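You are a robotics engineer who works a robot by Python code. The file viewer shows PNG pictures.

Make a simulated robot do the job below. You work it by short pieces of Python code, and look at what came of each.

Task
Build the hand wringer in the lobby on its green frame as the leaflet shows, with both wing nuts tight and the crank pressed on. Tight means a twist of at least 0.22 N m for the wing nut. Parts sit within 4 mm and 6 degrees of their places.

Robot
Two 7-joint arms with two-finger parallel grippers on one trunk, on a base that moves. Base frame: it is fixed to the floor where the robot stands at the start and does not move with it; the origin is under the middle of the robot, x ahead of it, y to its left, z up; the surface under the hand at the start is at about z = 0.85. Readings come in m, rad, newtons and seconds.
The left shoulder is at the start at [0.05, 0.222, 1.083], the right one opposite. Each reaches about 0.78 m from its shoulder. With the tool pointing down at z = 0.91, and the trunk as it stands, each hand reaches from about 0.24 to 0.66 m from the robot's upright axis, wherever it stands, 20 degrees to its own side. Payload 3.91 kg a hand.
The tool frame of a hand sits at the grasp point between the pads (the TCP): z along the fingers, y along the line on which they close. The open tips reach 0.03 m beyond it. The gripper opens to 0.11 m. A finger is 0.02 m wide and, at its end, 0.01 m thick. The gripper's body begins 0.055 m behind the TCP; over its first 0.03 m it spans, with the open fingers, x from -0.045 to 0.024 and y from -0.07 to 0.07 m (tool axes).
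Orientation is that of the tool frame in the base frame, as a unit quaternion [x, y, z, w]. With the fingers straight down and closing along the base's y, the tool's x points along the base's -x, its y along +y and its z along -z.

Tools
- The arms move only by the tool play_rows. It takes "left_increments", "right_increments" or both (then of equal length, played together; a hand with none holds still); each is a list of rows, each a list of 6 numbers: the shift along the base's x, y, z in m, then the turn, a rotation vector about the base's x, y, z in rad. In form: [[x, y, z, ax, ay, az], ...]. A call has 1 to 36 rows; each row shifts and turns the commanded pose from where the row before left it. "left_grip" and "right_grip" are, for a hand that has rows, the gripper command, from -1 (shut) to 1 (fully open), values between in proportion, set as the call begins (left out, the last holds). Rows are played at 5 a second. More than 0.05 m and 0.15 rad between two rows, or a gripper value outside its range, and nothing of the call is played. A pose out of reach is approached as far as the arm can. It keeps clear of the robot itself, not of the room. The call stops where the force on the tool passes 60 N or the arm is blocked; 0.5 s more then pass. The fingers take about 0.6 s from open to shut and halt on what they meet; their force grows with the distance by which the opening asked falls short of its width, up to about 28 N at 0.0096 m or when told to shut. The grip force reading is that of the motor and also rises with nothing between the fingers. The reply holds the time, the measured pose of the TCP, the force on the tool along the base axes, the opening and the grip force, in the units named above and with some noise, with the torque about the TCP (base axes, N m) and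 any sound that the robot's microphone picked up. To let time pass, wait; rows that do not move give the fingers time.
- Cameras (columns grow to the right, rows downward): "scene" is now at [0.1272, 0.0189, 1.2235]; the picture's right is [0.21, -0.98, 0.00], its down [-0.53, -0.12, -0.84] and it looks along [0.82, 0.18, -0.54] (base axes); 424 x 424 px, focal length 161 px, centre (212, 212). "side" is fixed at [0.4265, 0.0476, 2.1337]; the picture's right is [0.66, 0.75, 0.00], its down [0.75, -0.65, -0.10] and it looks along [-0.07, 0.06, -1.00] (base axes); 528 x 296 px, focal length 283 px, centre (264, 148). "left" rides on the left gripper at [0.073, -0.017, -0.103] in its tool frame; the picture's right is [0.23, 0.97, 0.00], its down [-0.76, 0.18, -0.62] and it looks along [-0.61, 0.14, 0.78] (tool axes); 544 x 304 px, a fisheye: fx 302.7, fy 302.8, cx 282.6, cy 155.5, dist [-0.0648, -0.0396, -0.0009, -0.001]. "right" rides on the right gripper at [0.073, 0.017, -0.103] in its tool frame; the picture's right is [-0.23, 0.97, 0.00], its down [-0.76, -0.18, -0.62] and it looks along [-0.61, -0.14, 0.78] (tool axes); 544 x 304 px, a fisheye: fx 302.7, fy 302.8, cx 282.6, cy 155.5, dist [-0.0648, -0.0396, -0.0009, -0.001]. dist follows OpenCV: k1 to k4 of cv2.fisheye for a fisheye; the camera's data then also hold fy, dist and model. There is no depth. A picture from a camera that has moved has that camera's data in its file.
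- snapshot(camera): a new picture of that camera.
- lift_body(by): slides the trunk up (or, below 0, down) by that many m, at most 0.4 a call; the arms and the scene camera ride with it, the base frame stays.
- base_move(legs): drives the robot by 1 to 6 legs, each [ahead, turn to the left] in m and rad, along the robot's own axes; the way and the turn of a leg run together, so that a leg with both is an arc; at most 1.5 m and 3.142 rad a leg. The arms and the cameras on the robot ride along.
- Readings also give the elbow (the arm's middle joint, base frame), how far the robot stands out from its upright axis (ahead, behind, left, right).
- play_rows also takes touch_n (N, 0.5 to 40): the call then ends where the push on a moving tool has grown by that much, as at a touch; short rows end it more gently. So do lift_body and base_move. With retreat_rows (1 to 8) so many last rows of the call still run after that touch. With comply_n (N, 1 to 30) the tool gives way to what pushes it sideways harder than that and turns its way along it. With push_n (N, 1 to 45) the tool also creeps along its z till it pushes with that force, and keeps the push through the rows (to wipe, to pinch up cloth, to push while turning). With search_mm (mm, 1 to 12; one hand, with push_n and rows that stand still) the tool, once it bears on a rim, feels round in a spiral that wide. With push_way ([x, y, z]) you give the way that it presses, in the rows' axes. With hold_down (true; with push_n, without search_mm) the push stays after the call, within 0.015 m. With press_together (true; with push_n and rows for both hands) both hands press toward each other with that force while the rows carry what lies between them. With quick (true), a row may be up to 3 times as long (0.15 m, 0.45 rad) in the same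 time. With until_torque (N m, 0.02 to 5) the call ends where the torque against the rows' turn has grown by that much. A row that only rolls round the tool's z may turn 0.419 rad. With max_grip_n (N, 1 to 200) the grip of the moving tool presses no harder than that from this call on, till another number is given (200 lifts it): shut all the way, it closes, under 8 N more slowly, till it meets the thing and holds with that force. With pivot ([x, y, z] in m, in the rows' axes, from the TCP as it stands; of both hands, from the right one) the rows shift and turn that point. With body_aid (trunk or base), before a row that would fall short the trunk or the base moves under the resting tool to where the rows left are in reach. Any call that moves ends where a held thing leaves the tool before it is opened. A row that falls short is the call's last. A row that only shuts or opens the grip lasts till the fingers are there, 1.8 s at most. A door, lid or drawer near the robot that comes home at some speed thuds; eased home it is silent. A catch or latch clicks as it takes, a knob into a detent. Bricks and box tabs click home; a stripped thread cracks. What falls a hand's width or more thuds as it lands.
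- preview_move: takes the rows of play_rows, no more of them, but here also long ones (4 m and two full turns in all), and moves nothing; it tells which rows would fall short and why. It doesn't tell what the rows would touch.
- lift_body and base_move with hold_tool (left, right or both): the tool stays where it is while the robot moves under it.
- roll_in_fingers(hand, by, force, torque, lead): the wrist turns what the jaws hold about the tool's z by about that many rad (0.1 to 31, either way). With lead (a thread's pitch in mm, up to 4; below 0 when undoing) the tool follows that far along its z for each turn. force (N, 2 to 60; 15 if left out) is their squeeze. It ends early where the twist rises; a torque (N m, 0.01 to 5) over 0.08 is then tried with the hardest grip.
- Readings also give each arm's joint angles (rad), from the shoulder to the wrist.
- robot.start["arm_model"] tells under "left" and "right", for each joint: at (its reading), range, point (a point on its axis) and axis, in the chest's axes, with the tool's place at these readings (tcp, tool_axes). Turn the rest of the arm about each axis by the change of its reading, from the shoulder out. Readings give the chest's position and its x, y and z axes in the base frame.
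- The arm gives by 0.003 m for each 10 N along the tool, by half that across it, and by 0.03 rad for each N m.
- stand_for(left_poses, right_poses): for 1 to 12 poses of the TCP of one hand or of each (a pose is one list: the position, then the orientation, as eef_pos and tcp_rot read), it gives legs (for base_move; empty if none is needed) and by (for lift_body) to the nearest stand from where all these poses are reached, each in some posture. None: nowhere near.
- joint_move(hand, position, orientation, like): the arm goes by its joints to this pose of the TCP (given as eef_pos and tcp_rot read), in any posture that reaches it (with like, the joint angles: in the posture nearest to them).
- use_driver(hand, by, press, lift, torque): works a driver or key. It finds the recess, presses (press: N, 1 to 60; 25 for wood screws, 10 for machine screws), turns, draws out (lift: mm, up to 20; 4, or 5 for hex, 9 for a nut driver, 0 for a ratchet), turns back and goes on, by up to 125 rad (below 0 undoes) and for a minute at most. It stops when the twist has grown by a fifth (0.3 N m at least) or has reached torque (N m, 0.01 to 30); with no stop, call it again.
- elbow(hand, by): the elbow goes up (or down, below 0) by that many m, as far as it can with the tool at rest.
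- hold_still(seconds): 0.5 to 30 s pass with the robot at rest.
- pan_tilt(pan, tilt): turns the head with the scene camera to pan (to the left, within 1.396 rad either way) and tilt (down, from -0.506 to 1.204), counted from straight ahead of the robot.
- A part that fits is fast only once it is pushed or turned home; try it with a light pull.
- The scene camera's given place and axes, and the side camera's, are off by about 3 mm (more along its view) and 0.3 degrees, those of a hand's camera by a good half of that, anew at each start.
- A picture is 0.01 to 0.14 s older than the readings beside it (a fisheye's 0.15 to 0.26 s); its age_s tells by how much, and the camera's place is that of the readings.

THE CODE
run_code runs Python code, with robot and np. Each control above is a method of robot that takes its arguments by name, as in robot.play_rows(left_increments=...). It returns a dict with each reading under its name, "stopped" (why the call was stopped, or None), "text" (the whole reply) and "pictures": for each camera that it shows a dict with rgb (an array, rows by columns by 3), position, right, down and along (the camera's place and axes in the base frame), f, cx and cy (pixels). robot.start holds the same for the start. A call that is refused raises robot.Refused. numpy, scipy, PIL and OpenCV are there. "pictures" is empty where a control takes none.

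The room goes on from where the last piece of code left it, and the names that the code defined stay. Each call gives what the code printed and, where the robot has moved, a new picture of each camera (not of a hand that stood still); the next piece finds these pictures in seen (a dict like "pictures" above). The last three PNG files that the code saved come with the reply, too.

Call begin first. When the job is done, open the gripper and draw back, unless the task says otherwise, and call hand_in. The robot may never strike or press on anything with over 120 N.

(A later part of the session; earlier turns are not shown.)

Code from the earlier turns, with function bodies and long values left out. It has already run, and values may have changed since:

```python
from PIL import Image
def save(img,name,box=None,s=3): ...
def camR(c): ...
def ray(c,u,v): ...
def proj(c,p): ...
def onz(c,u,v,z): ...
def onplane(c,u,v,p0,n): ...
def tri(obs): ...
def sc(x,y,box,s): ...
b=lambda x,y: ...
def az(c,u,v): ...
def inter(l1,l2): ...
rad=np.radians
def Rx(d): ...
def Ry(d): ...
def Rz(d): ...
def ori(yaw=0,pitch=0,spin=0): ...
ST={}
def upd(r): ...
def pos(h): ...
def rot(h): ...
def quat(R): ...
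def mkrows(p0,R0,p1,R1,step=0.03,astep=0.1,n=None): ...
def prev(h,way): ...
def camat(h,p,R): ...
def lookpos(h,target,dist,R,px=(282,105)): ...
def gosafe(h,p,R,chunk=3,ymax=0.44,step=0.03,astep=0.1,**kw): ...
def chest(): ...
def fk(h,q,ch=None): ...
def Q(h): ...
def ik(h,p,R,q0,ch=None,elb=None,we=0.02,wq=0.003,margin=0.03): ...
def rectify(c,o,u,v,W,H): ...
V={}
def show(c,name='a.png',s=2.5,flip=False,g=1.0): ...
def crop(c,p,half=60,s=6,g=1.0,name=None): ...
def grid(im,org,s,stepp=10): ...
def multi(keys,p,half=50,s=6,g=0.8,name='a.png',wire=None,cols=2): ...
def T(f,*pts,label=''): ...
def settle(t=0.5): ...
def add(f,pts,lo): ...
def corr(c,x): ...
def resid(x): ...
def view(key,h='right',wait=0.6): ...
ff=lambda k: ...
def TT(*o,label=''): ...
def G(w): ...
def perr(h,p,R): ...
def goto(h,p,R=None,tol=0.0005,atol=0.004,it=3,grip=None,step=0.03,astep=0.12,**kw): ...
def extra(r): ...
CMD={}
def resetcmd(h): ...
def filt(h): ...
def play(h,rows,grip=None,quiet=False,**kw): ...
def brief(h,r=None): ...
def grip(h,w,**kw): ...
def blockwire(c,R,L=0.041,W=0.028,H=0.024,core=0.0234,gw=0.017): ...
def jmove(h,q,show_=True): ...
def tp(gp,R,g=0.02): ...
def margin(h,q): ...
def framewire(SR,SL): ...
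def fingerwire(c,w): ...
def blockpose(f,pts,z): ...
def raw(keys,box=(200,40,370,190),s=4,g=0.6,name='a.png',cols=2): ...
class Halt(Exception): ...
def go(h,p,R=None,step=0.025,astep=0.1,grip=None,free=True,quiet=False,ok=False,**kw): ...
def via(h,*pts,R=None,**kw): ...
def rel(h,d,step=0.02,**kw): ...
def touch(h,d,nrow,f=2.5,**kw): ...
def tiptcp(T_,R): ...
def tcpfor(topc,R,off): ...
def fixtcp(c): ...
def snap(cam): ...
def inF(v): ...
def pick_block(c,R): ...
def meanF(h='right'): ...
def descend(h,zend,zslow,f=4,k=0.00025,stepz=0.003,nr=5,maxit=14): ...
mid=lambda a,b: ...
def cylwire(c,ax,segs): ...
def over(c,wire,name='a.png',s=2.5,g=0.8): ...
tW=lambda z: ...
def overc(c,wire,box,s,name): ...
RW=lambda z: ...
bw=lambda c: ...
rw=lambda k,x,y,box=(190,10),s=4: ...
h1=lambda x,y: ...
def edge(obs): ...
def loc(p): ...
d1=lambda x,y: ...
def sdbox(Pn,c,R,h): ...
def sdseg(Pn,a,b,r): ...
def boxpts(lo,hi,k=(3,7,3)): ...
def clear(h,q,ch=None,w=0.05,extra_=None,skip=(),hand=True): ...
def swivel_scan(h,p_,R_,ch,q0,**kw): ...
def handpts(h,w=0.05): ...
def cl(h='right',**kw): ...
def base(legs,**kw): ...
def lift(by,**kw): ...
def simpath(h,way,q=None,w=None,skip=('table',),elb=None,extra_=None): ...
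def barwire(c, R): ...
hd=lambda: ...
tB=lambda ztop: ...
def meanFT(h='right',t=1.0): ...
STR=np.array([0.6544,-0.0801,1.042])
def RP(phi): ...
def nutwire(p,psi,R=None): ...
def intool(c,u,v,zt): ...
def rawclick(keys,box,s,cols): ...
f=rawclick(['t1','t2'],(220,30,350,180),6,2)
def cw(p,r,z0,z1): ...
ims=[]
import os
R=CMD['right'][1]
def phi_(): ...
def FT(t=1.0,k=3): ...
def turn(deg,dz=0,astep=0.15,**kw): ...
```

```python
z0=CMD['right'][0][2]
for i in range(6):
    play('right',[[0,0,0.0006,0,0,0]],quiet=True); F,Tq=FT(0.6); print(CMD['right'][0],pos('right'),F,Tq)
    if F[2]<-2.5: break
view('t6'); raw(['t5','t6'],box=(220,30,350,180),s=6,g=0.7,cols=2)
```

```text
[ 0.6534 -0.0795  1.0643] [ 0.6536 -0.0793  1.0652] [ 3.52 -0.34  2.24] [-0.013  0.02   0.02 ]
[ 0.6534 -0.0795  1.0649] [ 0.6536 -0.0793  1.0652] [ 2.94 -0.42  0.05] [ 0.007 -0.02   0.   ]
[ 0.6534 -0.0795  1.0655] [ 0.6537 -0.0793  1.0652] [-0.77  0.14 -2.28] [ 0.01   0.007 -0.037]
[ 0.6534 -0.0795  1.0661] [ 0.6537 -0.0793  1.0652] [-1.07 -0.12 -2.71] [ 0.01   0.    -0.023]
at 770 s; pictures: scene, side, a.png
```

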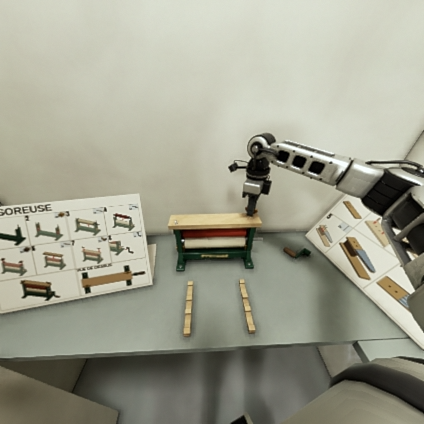

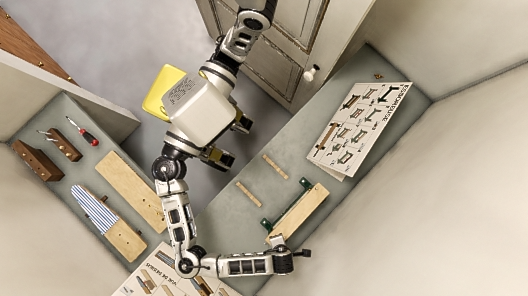

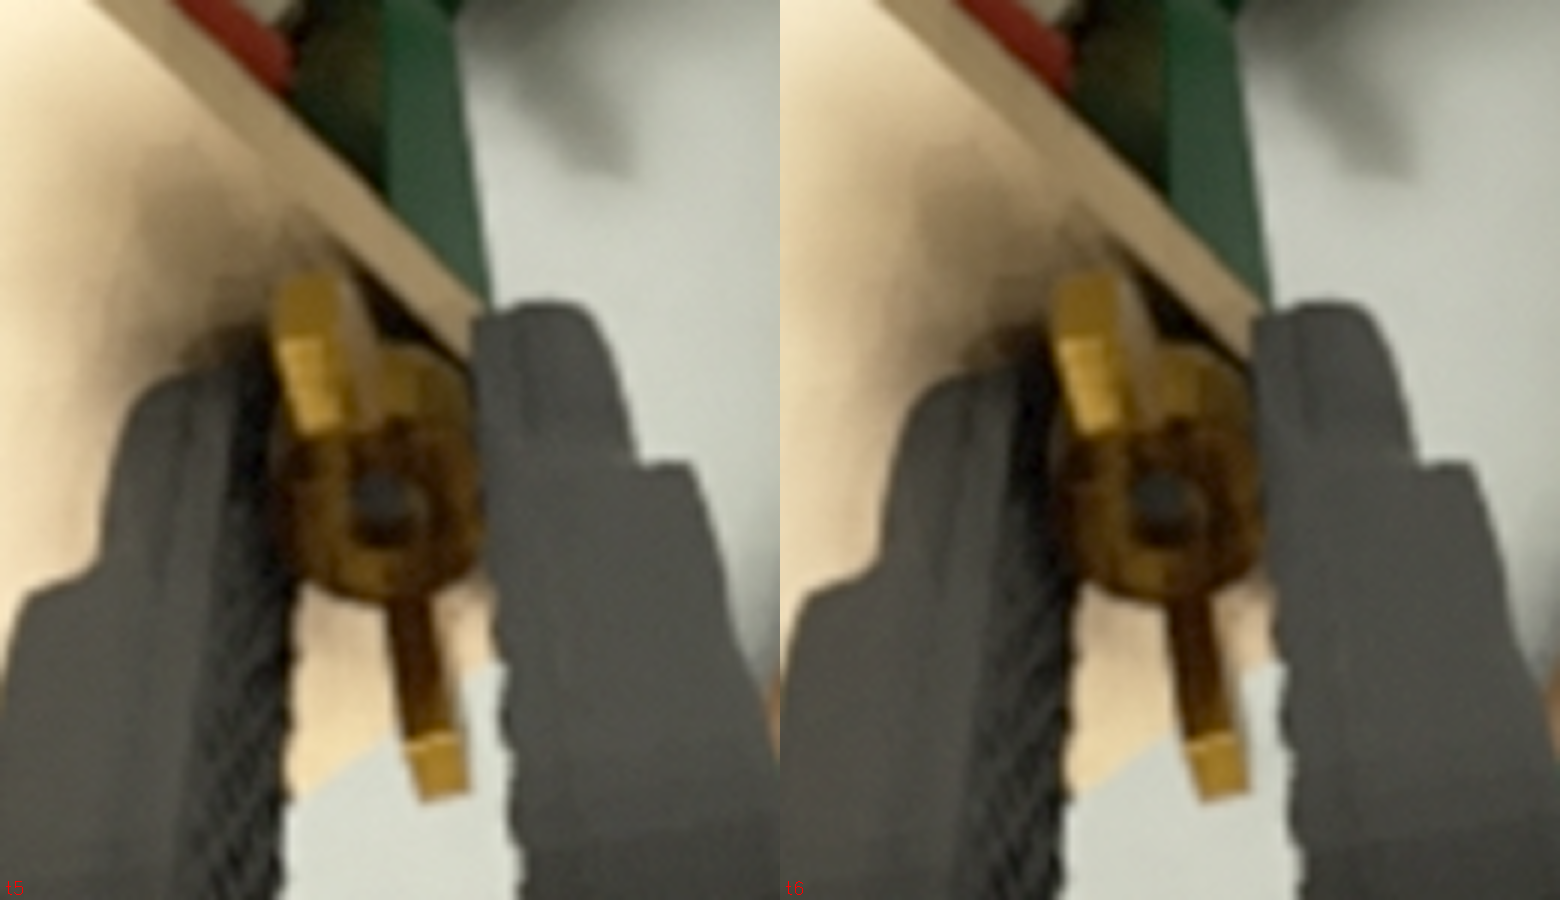

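```python
NS=dict(psi=64.0,z=1.0650,xy=np.array([0.6535,-0.0795]),tot=144.)
def regrip(phi0,z=None,look=None,zmin=1.0622):
    play('right',[[0]*6]*4,grip=G(0.054),quiet=True); settle()
    assert ST['right_gripper_width']>0.05, ST['right_gripper_width']
    z=max(NS['z'] if z is None else z,zmin)
    d=phi0-phi_(); k=max(2,int(np.ceil(abs(rad(d))/0.3))); dp=np.r_[NS['xy'],z]-CMD['right'][0]
    r=play('right',[np.r_[dp/k,0,0,rad(d)/k]]*k,quiet=True)
    if r['stopped'] or 'out of reach' in r['text']: raise Halt(r['text'])
    settle()
    if look: view(look,wait=0.5)
    play('right',[[0]*6]*2,grip=G(0.024),quiet=True)
    play('right',[[0]*6]*3,grip=-1,quiet=True); settle()
    w=ST['right_gripper_width']
    if not 0.015<w<0.0195: raise Halt('width %.4f'%w)
def stroke(phi1,tq=0.12,astep=0.15):
    a=phi_(); d=phi1-a; z0=CMD['right'][0][2]
    r=turn(d,dz=0.001*d/360,astep=astep,until_torque=tq); F,Tq=FT(0.6)
    dd=phi_()-a; NS['psi']=(NS['psi']+dd)%180; NS['z']+=0.001*dd/360; NS['tot']-=dd
    print('phi %.0f->%.0f psi %.0f tot %.0f'%(a,phi_(),NS['psi'],NS['tot']),pos('right'),F,Tq,'w',ST['right_gripper_width'],'STOP' if r['stopped'] else '')
    return r['stopped']
def nextphi(hi=219,dm=25):
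    best=None
    for m in (0,180,360):
        p=NS['psi']+m
        if p-dm<=hi+0.5: best=min(hi,p+dm) if p+dm<=hi else max(min(hi,p+dm),p-dm)
    return best
play('right',[[0,0,-0.0011,0,0,0]],quiet=True)
ks=[]
for i in range(3):
    p0=nextphi(); k='u%d'%i; regrip(p0,look=k); ks.append(k)
    if stroke(63): break
raw(ks,box=(220,50,350,180),s=4,g=0.7,cols=3)
```

```text
>> left_mean force: [-0.04, -0.09, -0.03] | right_mean force: [-0.25, -0.45, -0.05]
  >> left_mean force: [0.07, -0.18, 0.08] | right_mean force: [-0.17, 0.12, -0.31]
  >> left_mean force: [-0.02, 0.13, -0.28] | right_mean force: [0.16, -0.26, -0.38]
phi 219->63 psi 88 tot 300 [ 0.655  -0.0809  1.0641] [-0.24 -3.34 -0.12] [0.01  0.01  0.013] w 0.016 
  >> left_mean force: [0.07, 0.15, 0.04] | right_mean force: [0.16, -0.64, -0.1]
  >> left_mean force: [0.0, -0.15, 0.42] | right_mean force: [0.35, 0.35, 0.06]
  >> left_mean force: [-0.15, 0.09, 0.25] | right_mean force: [-0.13, 0.01, 0.14]
phi 113->63 psi 38 tot 350 [ 0.6533 -0.0795  1.0657] [5.4  0.18 0.04] [ 0.    -0.023  0.01 ] w 0.0157 
  >> left_mean force: [0.03, -0.22, -0.09] | right_mean force: [0.02, 0.08, 0.15]
  >> left_mean force: [0.47, 0.07, 0.1] | right_mean force: [0.0, -0.21, 0.42]
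  >> left_mean force: [0.01, -0.1, -0.11] | right_mean force: [0.91, -0.63, 0.12]
phi 219->63 psi 62 tot 506 [ 0.6539 -0.0798  1.063 ] [-0.11 -2.53 -0.02] [ 0.013 -0.023  0.03 ] w 0.0167
at 806 s; pictures: scene, right, side, a.png
```

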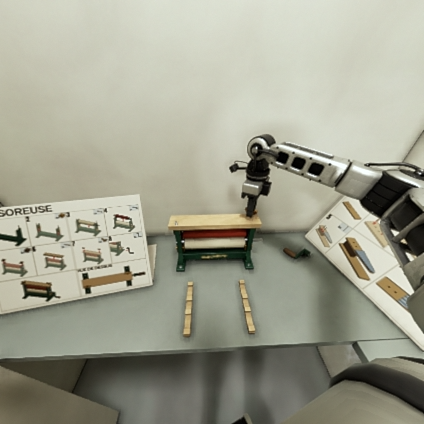

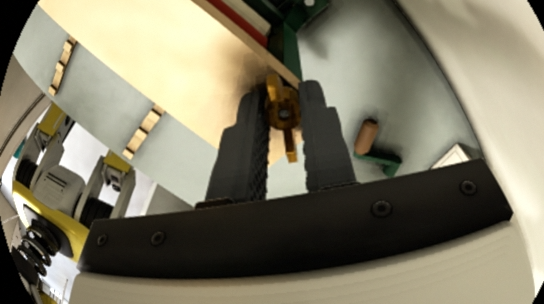

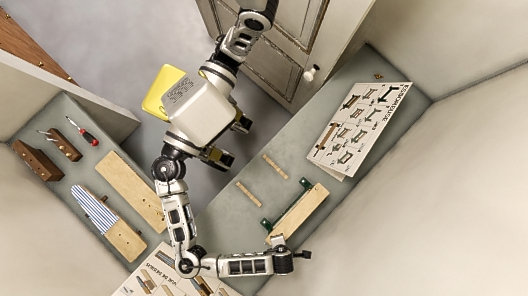

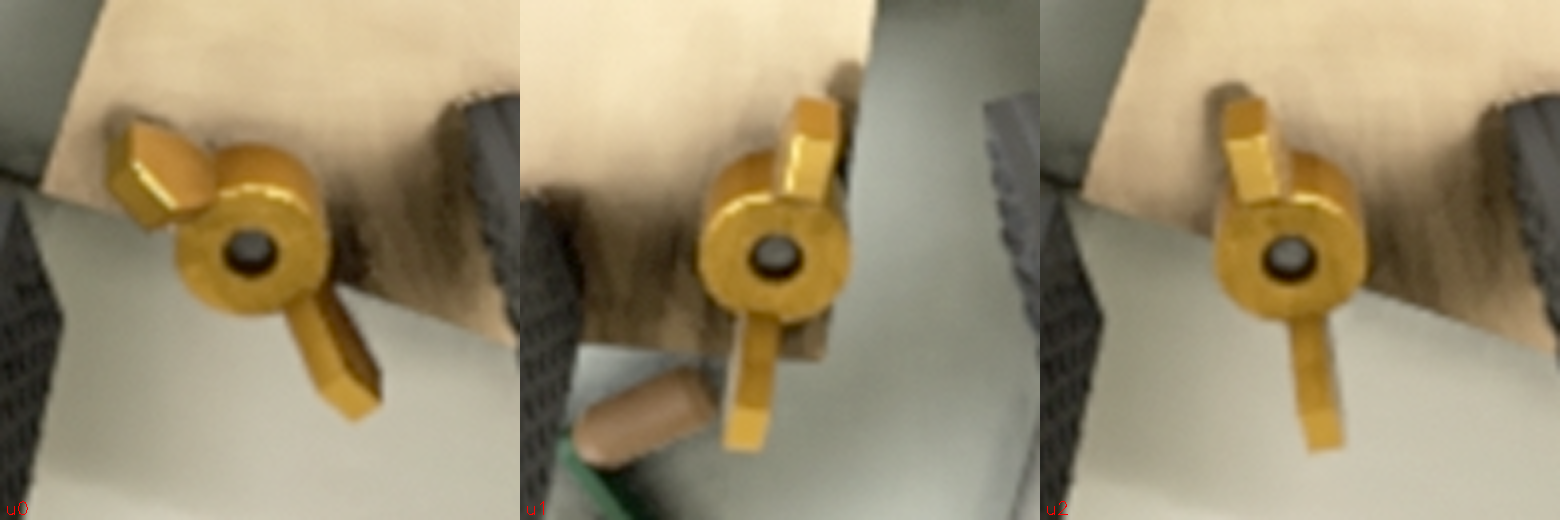

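```python
_extra=extra
def extra(r):
    import io,contextlib
    b=io.StringIO()
    with contextlib.redirect_stdout(b): _extra(r)
    for l in b.getvalue().splitlines():
        parts=[x for x in l.replace('>>','').split(' | ') if 'mean force' not in x and x.strip()]
        if parts: print('  >>',' | '.join(parts))
ks=[]
for i in range(6):
    p0=nextphi(); k='u%d'%i; regrip(p0,look=k); ks.append(k)
    if stroke(63): break
raw(ks,box=(220,50,350,180),s=4,g=0.7,cols=3)
print(ST['right_gripper_width'], [k for k in ST.keys()])
```

```text
phi 219->63 psi 86 tot 662 [ 0.6541 -0.0806  1.0631] [ 1.63 -2.31  0.25] [ 0.003 -0.003  0.03 ] w 0.0161 
phi 111->63 psi 38 tot 710 [ 0.6543 -0.0801  1.0647] [3.71 0.8  2.62] [0.05  0.033 0.02 ] w 0.0157 
phi 219->63 psi 62 tot 866 [ 0.6538 -0.0803  1.0639] [-2.01  0.84 -5.71] [ 0.01  -0.04  -0.003] w 0.0168 
phi 219->63 psi 86 tot 1022 [ 0.6548 -0.0796  1.0642] [-1.06  0.21 -2.57] [ 0.     0.023 -0.037] w 0.0159 
phi 111->63 psi 38 tot 1070 [ 0.6543 -0.0797  1.0657] [-0.2  -2.76 -0.02] [-0.023 -0.013 -0.01 ] w 0.0159 
phi 219->63 psi 62 tot 1226 [ 0.6525 -0.0804  1.0628] [-0.21 -4.59  0.04] [-0.043 -0.007  0.003] w 0.0171 
0.0171 ['stopped', 'text', 't', 'left_eef_pos', 'left_tcp_rot', 'left_wrist_force', 'left_wrist_torque', 'left_gripper_width', 'left_gripper_force', 'left_joint angles', 'left_elbow', 'right_eef_pos', 'right_tcp_rot', 'right_wrist_force', 'right_wrist_torque', 'right_gripper_width', 'right_gripper_force', 'right_joint angles', 'right_elbow', 'trunk travel left (down, up)', 'robot x, y, heading', 'stands out', 'chest position', 'chest axes', 'head pan, tilt', "left joints allow a turn about the tool's z of", "right joints allow a turn about the tool's z of", 'left_mean force', 'right_mean force', 'right hand out of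 reach, approached as far as the arm can', 'stopped in row 12 (right hand)', 'stopped in row 6 (right hand)', 'stopped in row 10 (right hand)', 'stopped in row 9 (right hand)', 'stopped in row 11 (right hand)', 'stopped in row 7 (right hand)', 'stopped in row 5 (right hand)', 'stopped in row 4 (right hand)', 'stopped in row 3 (right hand)', 'stopped in row 8 (right hand)']
at 880 s; pictures: scene, side, a.png
```

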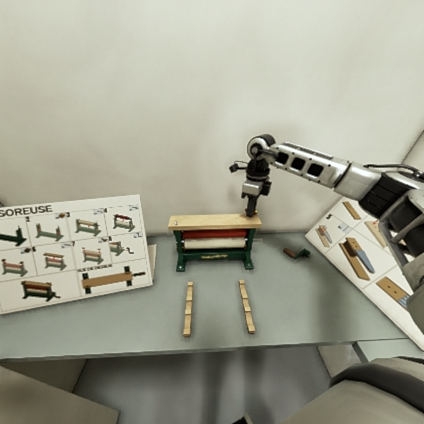

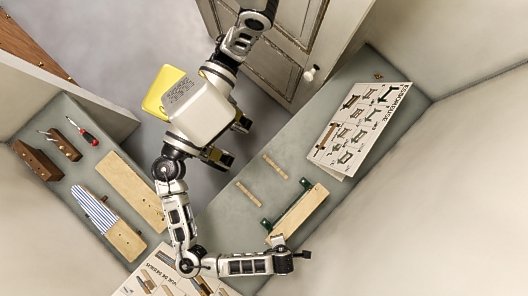

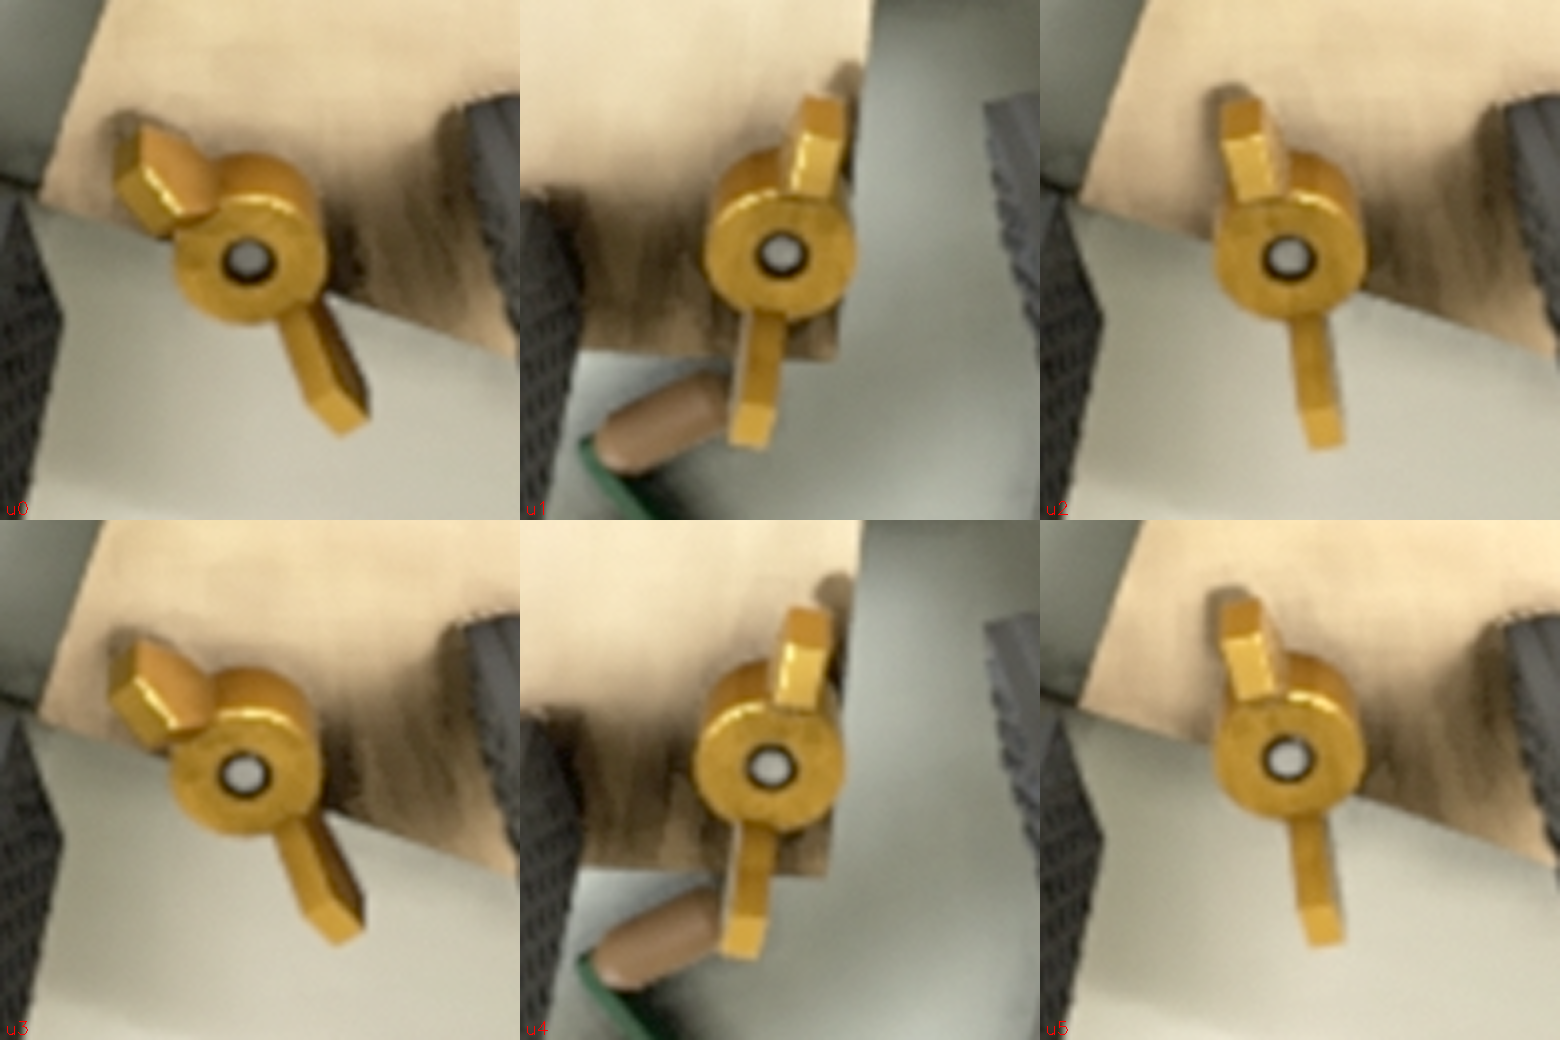

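```python
ks=[]
for i in range(6):
    p0=nextphi(); k='u%d'%i; regrip(p0,look=k); ks.append(k)
    if stroke(63,tq=0.1,astep=0.08): break
view('ue'); ks.append('ue')
raw(ks,box=(220,50,350,180),s=4,g=0.7,cols=3)
print(FT(1.0,6))
```

```text
phi 219->63 psi 86 tot 1382 [ 0.6538 -0.0784  1.0649] [ 2.98 -2.58  0.82] [-0.003 -0.013  0.05 ] w 0.0157 
phi 111->63 psi 38 tot 1430 [ 0.6547 -0.078   1.0655] [ 2.89  2.6  -0.38] [ 0.027 -0.16   0.063] w 0.0159 
  >>    stopped in row 5 (right hand): the torque grew by the amount asked; the commanded pose is now the measured one
phi 219->199 psi 18 tot 1450 [ 0.6531 -0.0802  1.0651] [-0.04 -0.63  0.2 ] [ 0.027  0.03  -0.017] w 0.0168 STOP
(array([ 0.28,  0.19, -0.01]), array([ 0.012,  0.002, -0.033]))
at 924 s; pictures: scene, right, side, a.png
```

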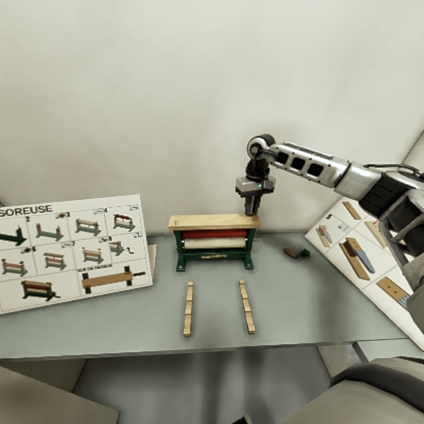

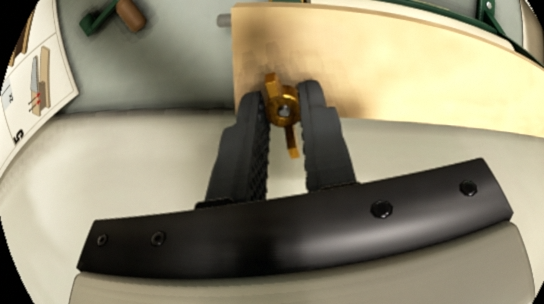

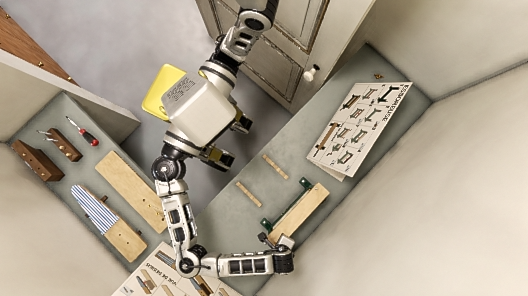

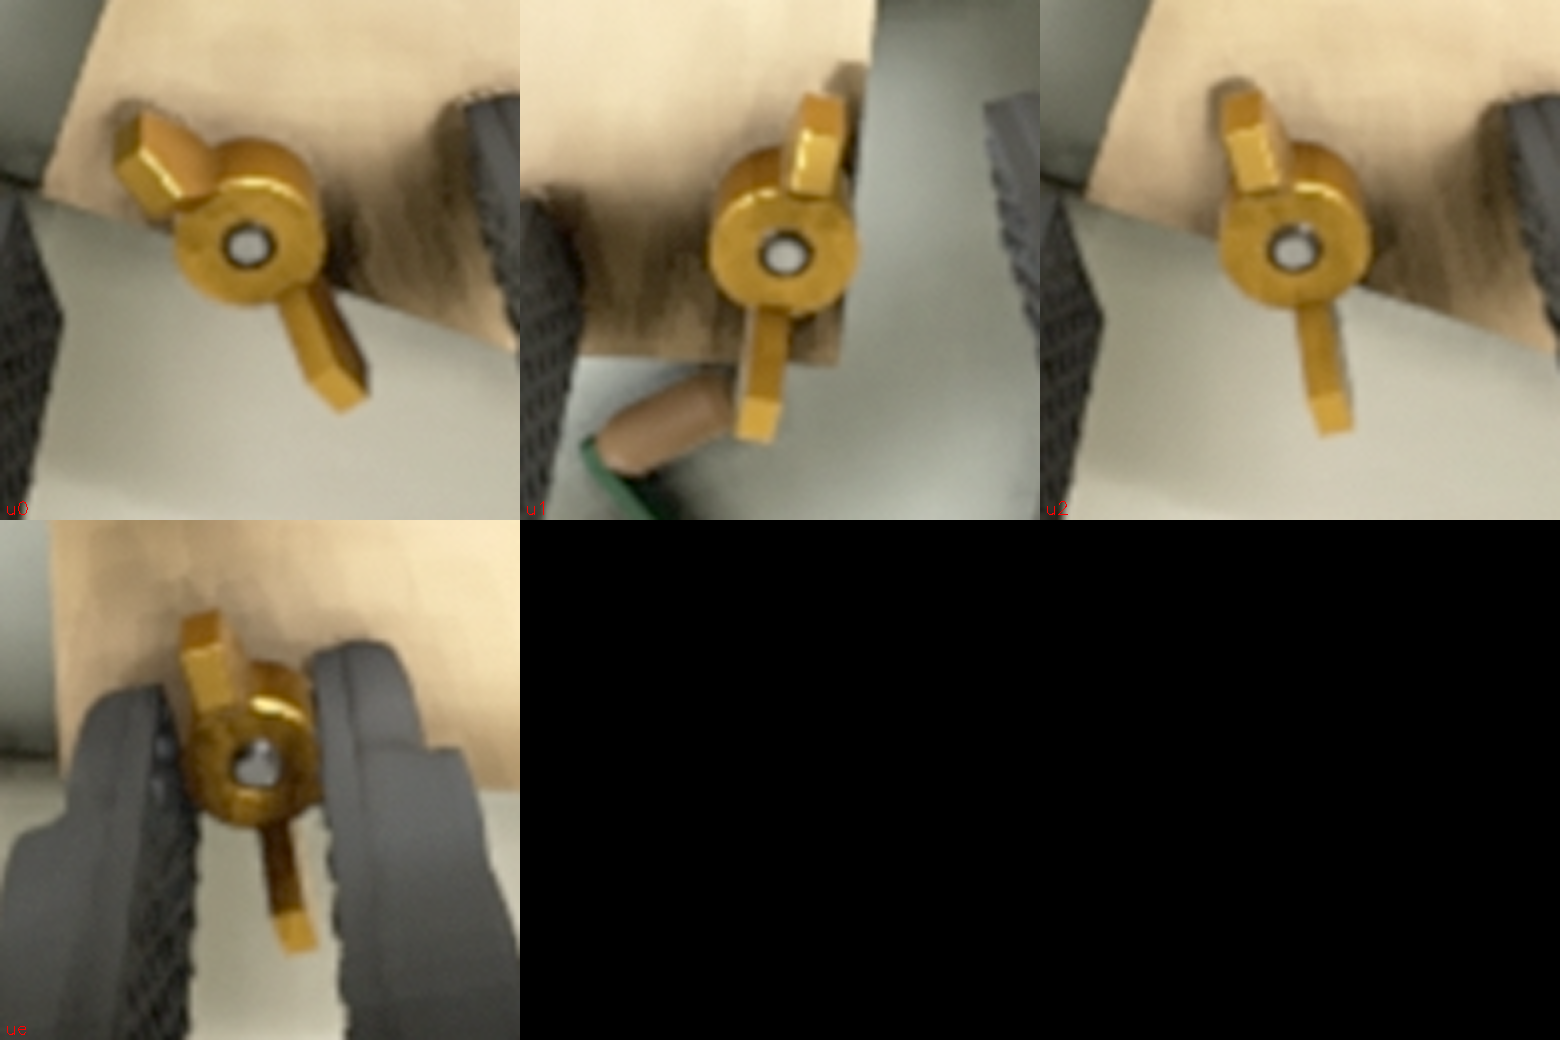

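```python
play('right',[[0]*6]*4,grip=G(0.054),quiet=True); settle(); resetcmd('right')
print(CMD['right'][0],phi_())
go('right',[0.6537,-0.0798,1.0622],RP(205),step=0.003); view('v0')
play('right',[[0]*6]*2,grip=G(0.024),quiet=True); grip('right',0)
print(FT(1.0,6))
for i in range(12):
    r=turn(-3,astep=0.03); F,Tq=FT(0.6,5)
    x=rot('right')[:,0]; print(round(phi_(),1),round(np.degrees(np.arctan2(x[1],x[0]))%360,1),F,Tq,ST['right_gripper_width'])
    if Tq[2]>0.15: break
view('v1'); raw(['ue','v0','v1'],box=(220,50,350,180),s=4,g=0.7,cols=3)
```

```text
[ 0.6531 -0.0802  1.0651] 199.58354803494936
r t 926.4 p [ 0.6534 -0.0797  1.0615] dcmd [-0.1  0.  -0.4] z [-0.004 -0.001 -1.   ] y [-0.424  0.906  0.001] F [0.2, -0.5, -0.3] T [0.0, 0.02, 0.0] w 0.0537 0.0 elb [0.4734, -0.3029, 1.2095] 
r t 929.4 p [ 0.6533 -0.0798  1.0614] dcmd [-0.2 -0.1 -0.5] z [-0.004 -0.001 -1.   ] y [-0.424  0.906  0.001] F [-0.6, -0.1, -0.5] T [0.04, 0.02, 0.0] w 0.0168 27.9 elb [0.4734, -0.3029, 1.2095] 
(array([0.22, 0.27, 0.26]), array([ 0.012, -0.007, -0.005]))
202.0 202.1 [-0.75 -1.98 -2.63] [0.    0.004 0.036] 0.0168
199.0 199.1 [-0.91 -2.9  -1.03] [-0.01   0.012  0.044] 0.0168
196.0 196.1 [-1.01 -2.81  0.25] [0.006 0.028 0.064] 0.0168
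193.0 193.1 [-1.31 -2.85 -0.18] [0.004 0.038 0.066] 0.0168
190.0 190.2 [-1.01 -2.57 -0.33] [0.002 0.004 0.066] 0.0168
187.0 187.1 [-1.13 -2.7   0.14] [0.002 0.012 0.074] 0.0168
184.0 184.0 [-1.12 -2.35 -0.02] [-0.026  0.012  0.06 ] 0.0168
181.0 181.0 [-0.87 -2.54  0.09] [-0.01   0.012  0.052] 0.0168
178.0 178.1 [-0.49 -2.87  0.37] [-0.034  0.024  0.066] 0.0168
175.0 175.2 [-1.18 -2.41 -0.03] [0.016 0.01  0.058] 0.0167
172.0 172.2 [-0.7  -2.66  0.07] [0.014 0.016 0.048] 0.0169
169.0 169.3 [ 2.35  0.07 -0.32] [ 0.036 -0.068 -0.004] 0.0168
at 974 s; pictures: scene, right, side, a.png
```

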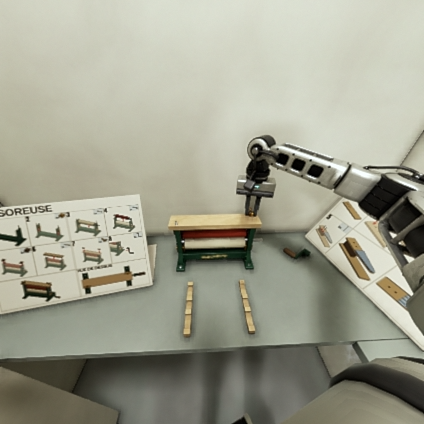

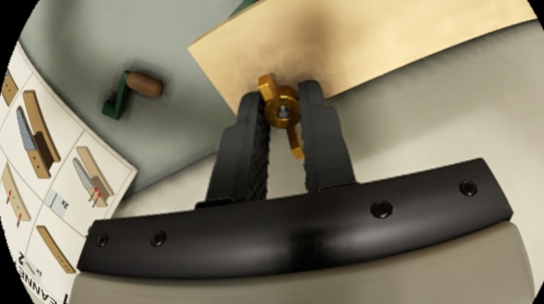

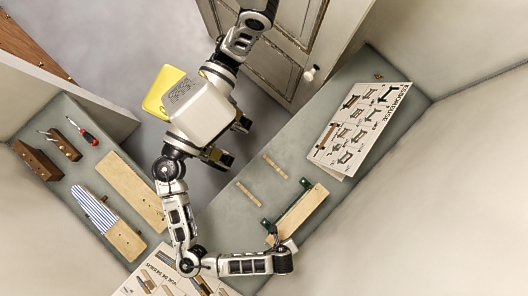

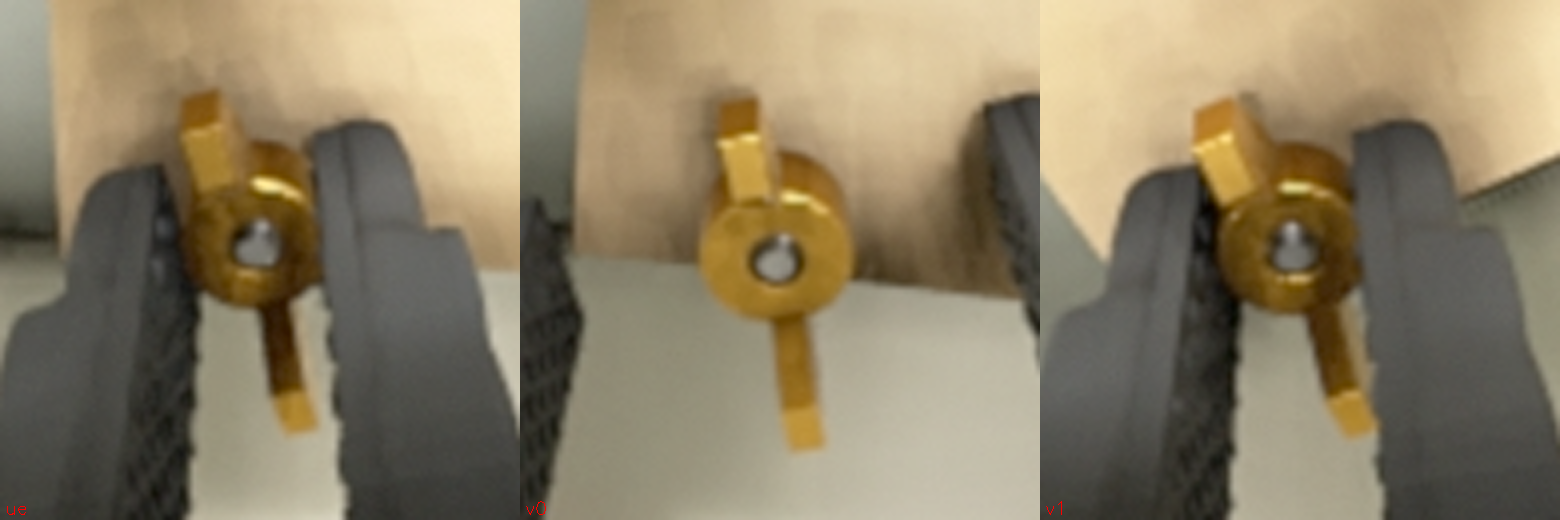

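```python
def steps(nst,deg=4,lim=0.2,phimin=65):
    for i in range(nst):
        if phi_()-deg<phimin: print('range end'); return False
        r=turn(-deg,astep=0.04); t0=r['right_wrist_torque'][2]; F,Tq=FT(0.5,4)
        x=rot('right')[:,0]; print(round(phi_(),1),round(np.degrees(np.arctan2(x[1],x[0]))%360,1),'T0',t0,F,Tq,ST['right_gripper_width'],ST['right_gripper_force'])
        if Tq[2]>lim: return True
    return False
steps(10,4,0.17)
view('v2'); raw(['v0','v1','v2'],box=(220,50,350,180),s=4,g=0.7,cols=3)
```

```text
165.0 165.1 T0 0.01 [-0.15  0.11 -0.2 ] [ 0.018  0.01  -0.012] 0.016 27.7
161.0 161.0 T0 0.0 [ 1.97 -1.36  0.33] [ 0.005 -0.03  -0.04 ] 0.0159 27.9
157.0 157.2 T0 0.15 [-0.46 -2.03  0.28] [-0.042  0.     0.062] 0.0159 28.2
153.0 153.3 T0 0.15 [-0.55 -2.67  0.01] [-0.022 -0.005  0.07 ] 0.0159 28.2
149.0 149.4 T0 0.16 [-2.64 -3.23  0.17] [0.012 0.018 0.078] 0.0159 27.9
145.0 145.2 T0 0.2 [-0.91 -2.47 -2.5 ] [ 0.002 -0.068  0.06 ] 0.0159 27.9
141.0 141.4 T0 0.21 [-0.83 -2.46 -1.02] [-0.008  0.003  0.078] 0.0159 27.5
137.0 137.3 T0 0.21 [-0.62 -2.7  -1.  ] [0.    0.008 0.092] 0.0159 28.1
133.0 133.2 T0 0.21 [-0.94 -3.2  -0.55] [-0.002  0.002  0.078] 0.0159 28.1
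129.0 129.3 T0 0.2 [-1.16  0.04 -3.75] [ 0.017 -0.022  0.088] 0.016 28.0
at 1002 s; pictures: scene, right, side, a.png
```

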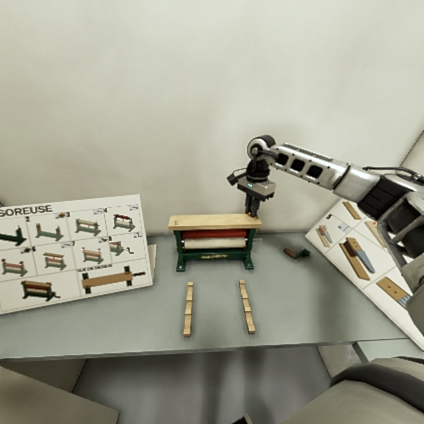

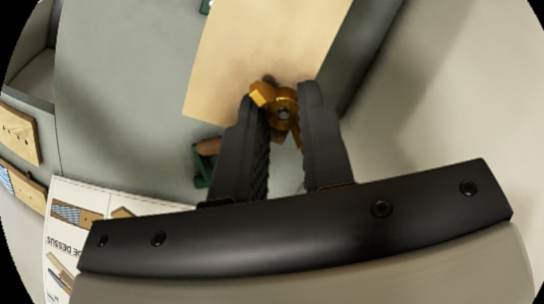

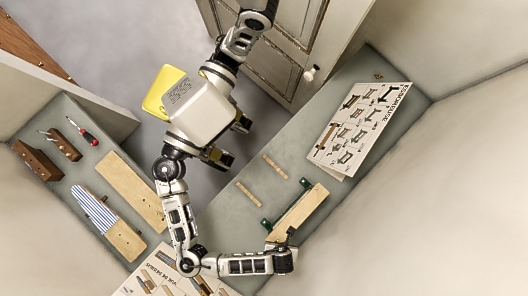

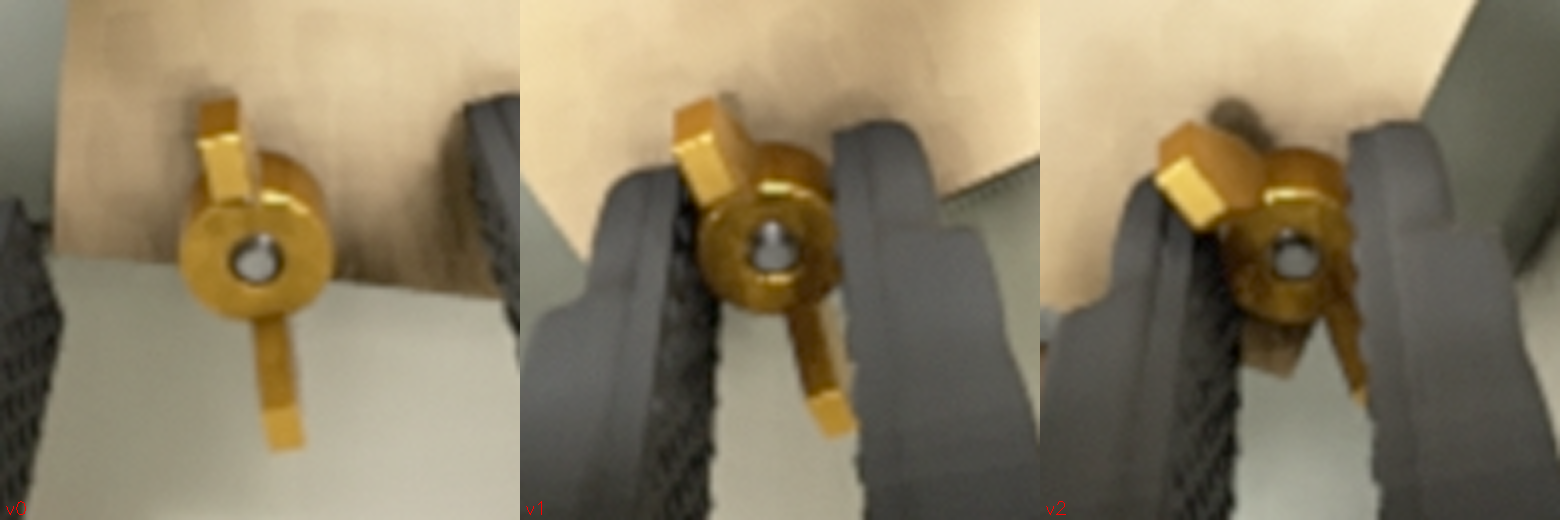

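```python
def steps(nst,deg=4,lim=0.2,lim0=0.36,phimin=65):
    for i in range(nst):
        if phi_()-deg<phimin: print('range end'); return False
        r=turn(-deg,astep=0.04); t0=r['right_wrist_torque'][2]; F,Tq=FT(0.5,4)
        x=rot('right')[:,0]; print(round(phi_(),1),round(np.degrees(np.arctan2(x[1],x[0]))%360,1),'T0',t0,F,Tq,ST['right_gripper_width'],ST['right_gripper_force'])
        if Tq[2]>lim or t0>lim0: return True
    return False
steps(10,4,0.27,0.35)
view('v3'); raw(['v1','v2','v3'],box=(220,50,350,180),s=4,g=0.7,cols=3)
```

```text
125.0 125.4 T0 0.22 [-1.15  0.14 -1.15] [0.028 0.005 0.075] 0.016 27.6
121.0 121.1 T0 0.19 [-1.29  0.11 -0.33] [ 0.005 -0.065  0.07 ] 0.016 27.6
117.0 117.3 T0 0.22 [-3.72 -0.38 -0.45] [0.012 0.    0.088] 0.016 28.2
113.0 113.4 T0 0.23 [-3.35 -0.04 -0.84] [-0.015 -0.022  0.088] 0.016 28.0
109.0 109.5 T0 0.27 [-3.58 -0.67 -0.39] [ 0.012 -0.03   0.102] 0.016 28.0
105.0 105.4 T0 0.28 [-0.85  0.2  -0.51] [-0.008  0.005  0.103] 0.016 28.4
101.0 101.0 T0 0.27 [ 2.8  -1.39  0.08] [ 0.008 -0.023  0.108] 0.016 27.5
97.0 97.3 T0 0.28 [-0.71 -0.16 -0.53] [ 0.    -0.008  0.07 ] 0.016 28.2
93.0 93.3 T0 0.31 [-0.61  0.19 -0.21] [-0.015 -0.022  0.105] 0.016 28.4
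89.0 89.2 T0 0.27 [-0.47  0.19 -0.31] [-0.01   0.008  0.095] 0.016 27.6
at 1030 s; pictures: scene, right, side, a.png
```

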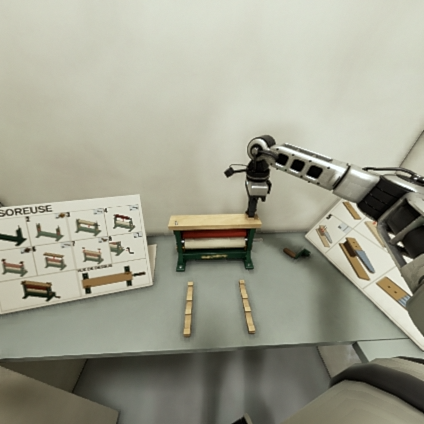

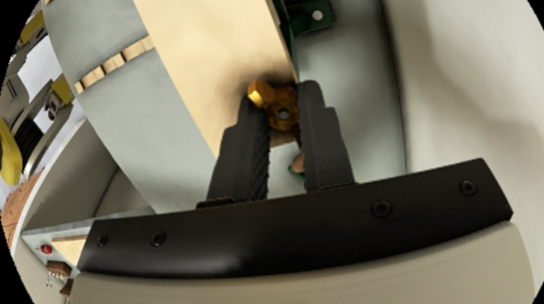

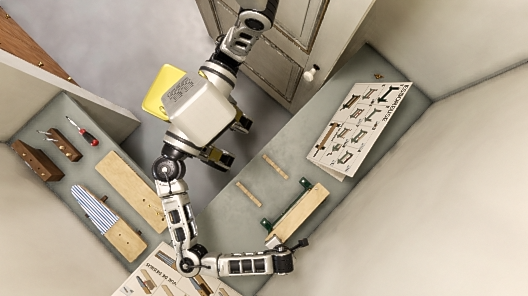

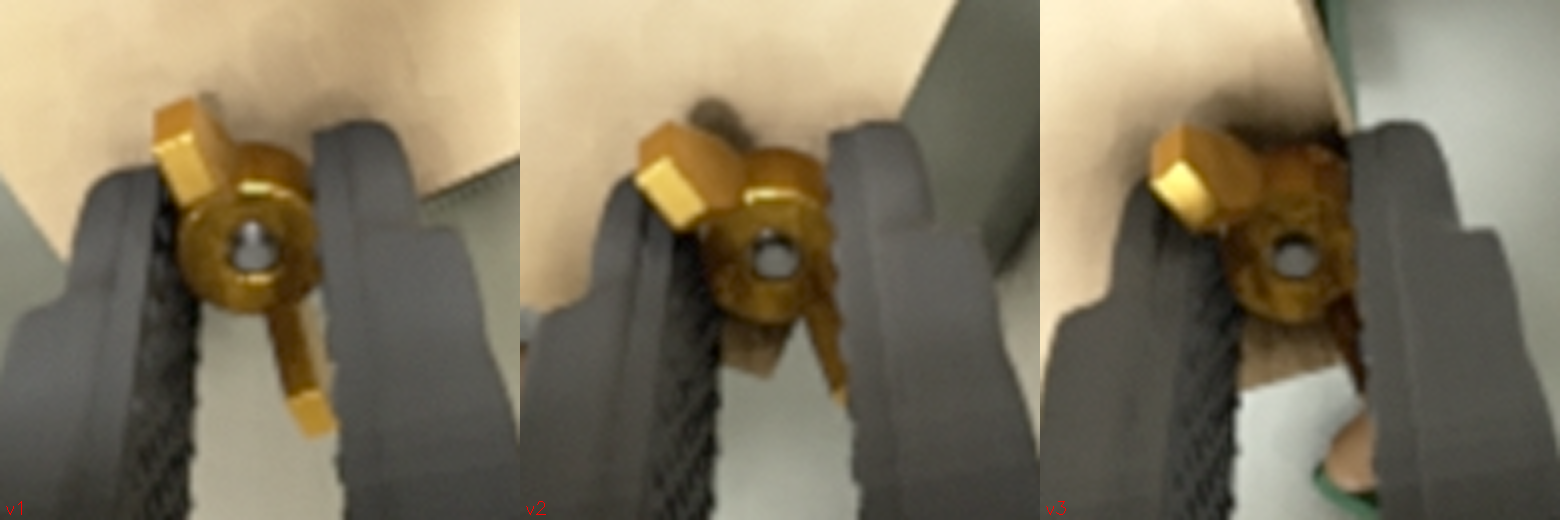

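```python
steps(6,4.3,0.3,0.43,phimin=62)
play('right',[[0]*6]*4,grip=G(0.054),quiet=True); settle(); resetcmd('right')
go('right',[0.6537,-0.0798,1.085],RP(phi_()),step=0.008,free=False,quiet=True)
go('right',[0.6537,-0.0798,1.09],RP(185),astep=0.14)
view('v4')
f=multi(['v4'],STR,half=60,s=8,g=0.7,cols=1,wire=nutwire(np.r_[STR[:2],1.0304],94.9))
```

```text
84.7 85.1 T0 0.3 [-0.33 -0.16 -0.4 ] [-0.005 -0.008  0.075] 0.016 27.9
80.4 80.7 T0 0.31 [-0.41 -2.73  0.17] [-0.058  0.015  0.115] 0.016 27.5
76.1 76.4 T0 0.33 [-0.83 -3.1   0.  ] [-0.042 -0.042  0.13 ] 0.016 27.9
71.8 72.3 T0 0.32 [-0.7  -2.29 -0.21] [-0.092 -0.017  0.132] 0.0164 28.2
67.5 67.6 T0 0.32 [-0.08 -2.85  0.17] [-0.005 -0.003  0.135] 0.0164 28.1
63.2 63.6 T0 0.35 [-0.21 -2.65 -0.32] [-0.038 -0.03   0.115] 0.0164 27.5
r t 1053.7 p [ 0.6543 -0.079   1.0899] dcmd [ 0.3  0.4 -0. ] z [-0.004 -0.    -1.   ] y [-0.086  0.996  0.   ] F [-0.4, 0.4, 0.1] T [-0.01, 0.01, -0.02] w 0.0542 0.0 elb [0.4758, -0.2945, 1.2121]
at 1054 s; pictures: scene, right, side, a.png
```

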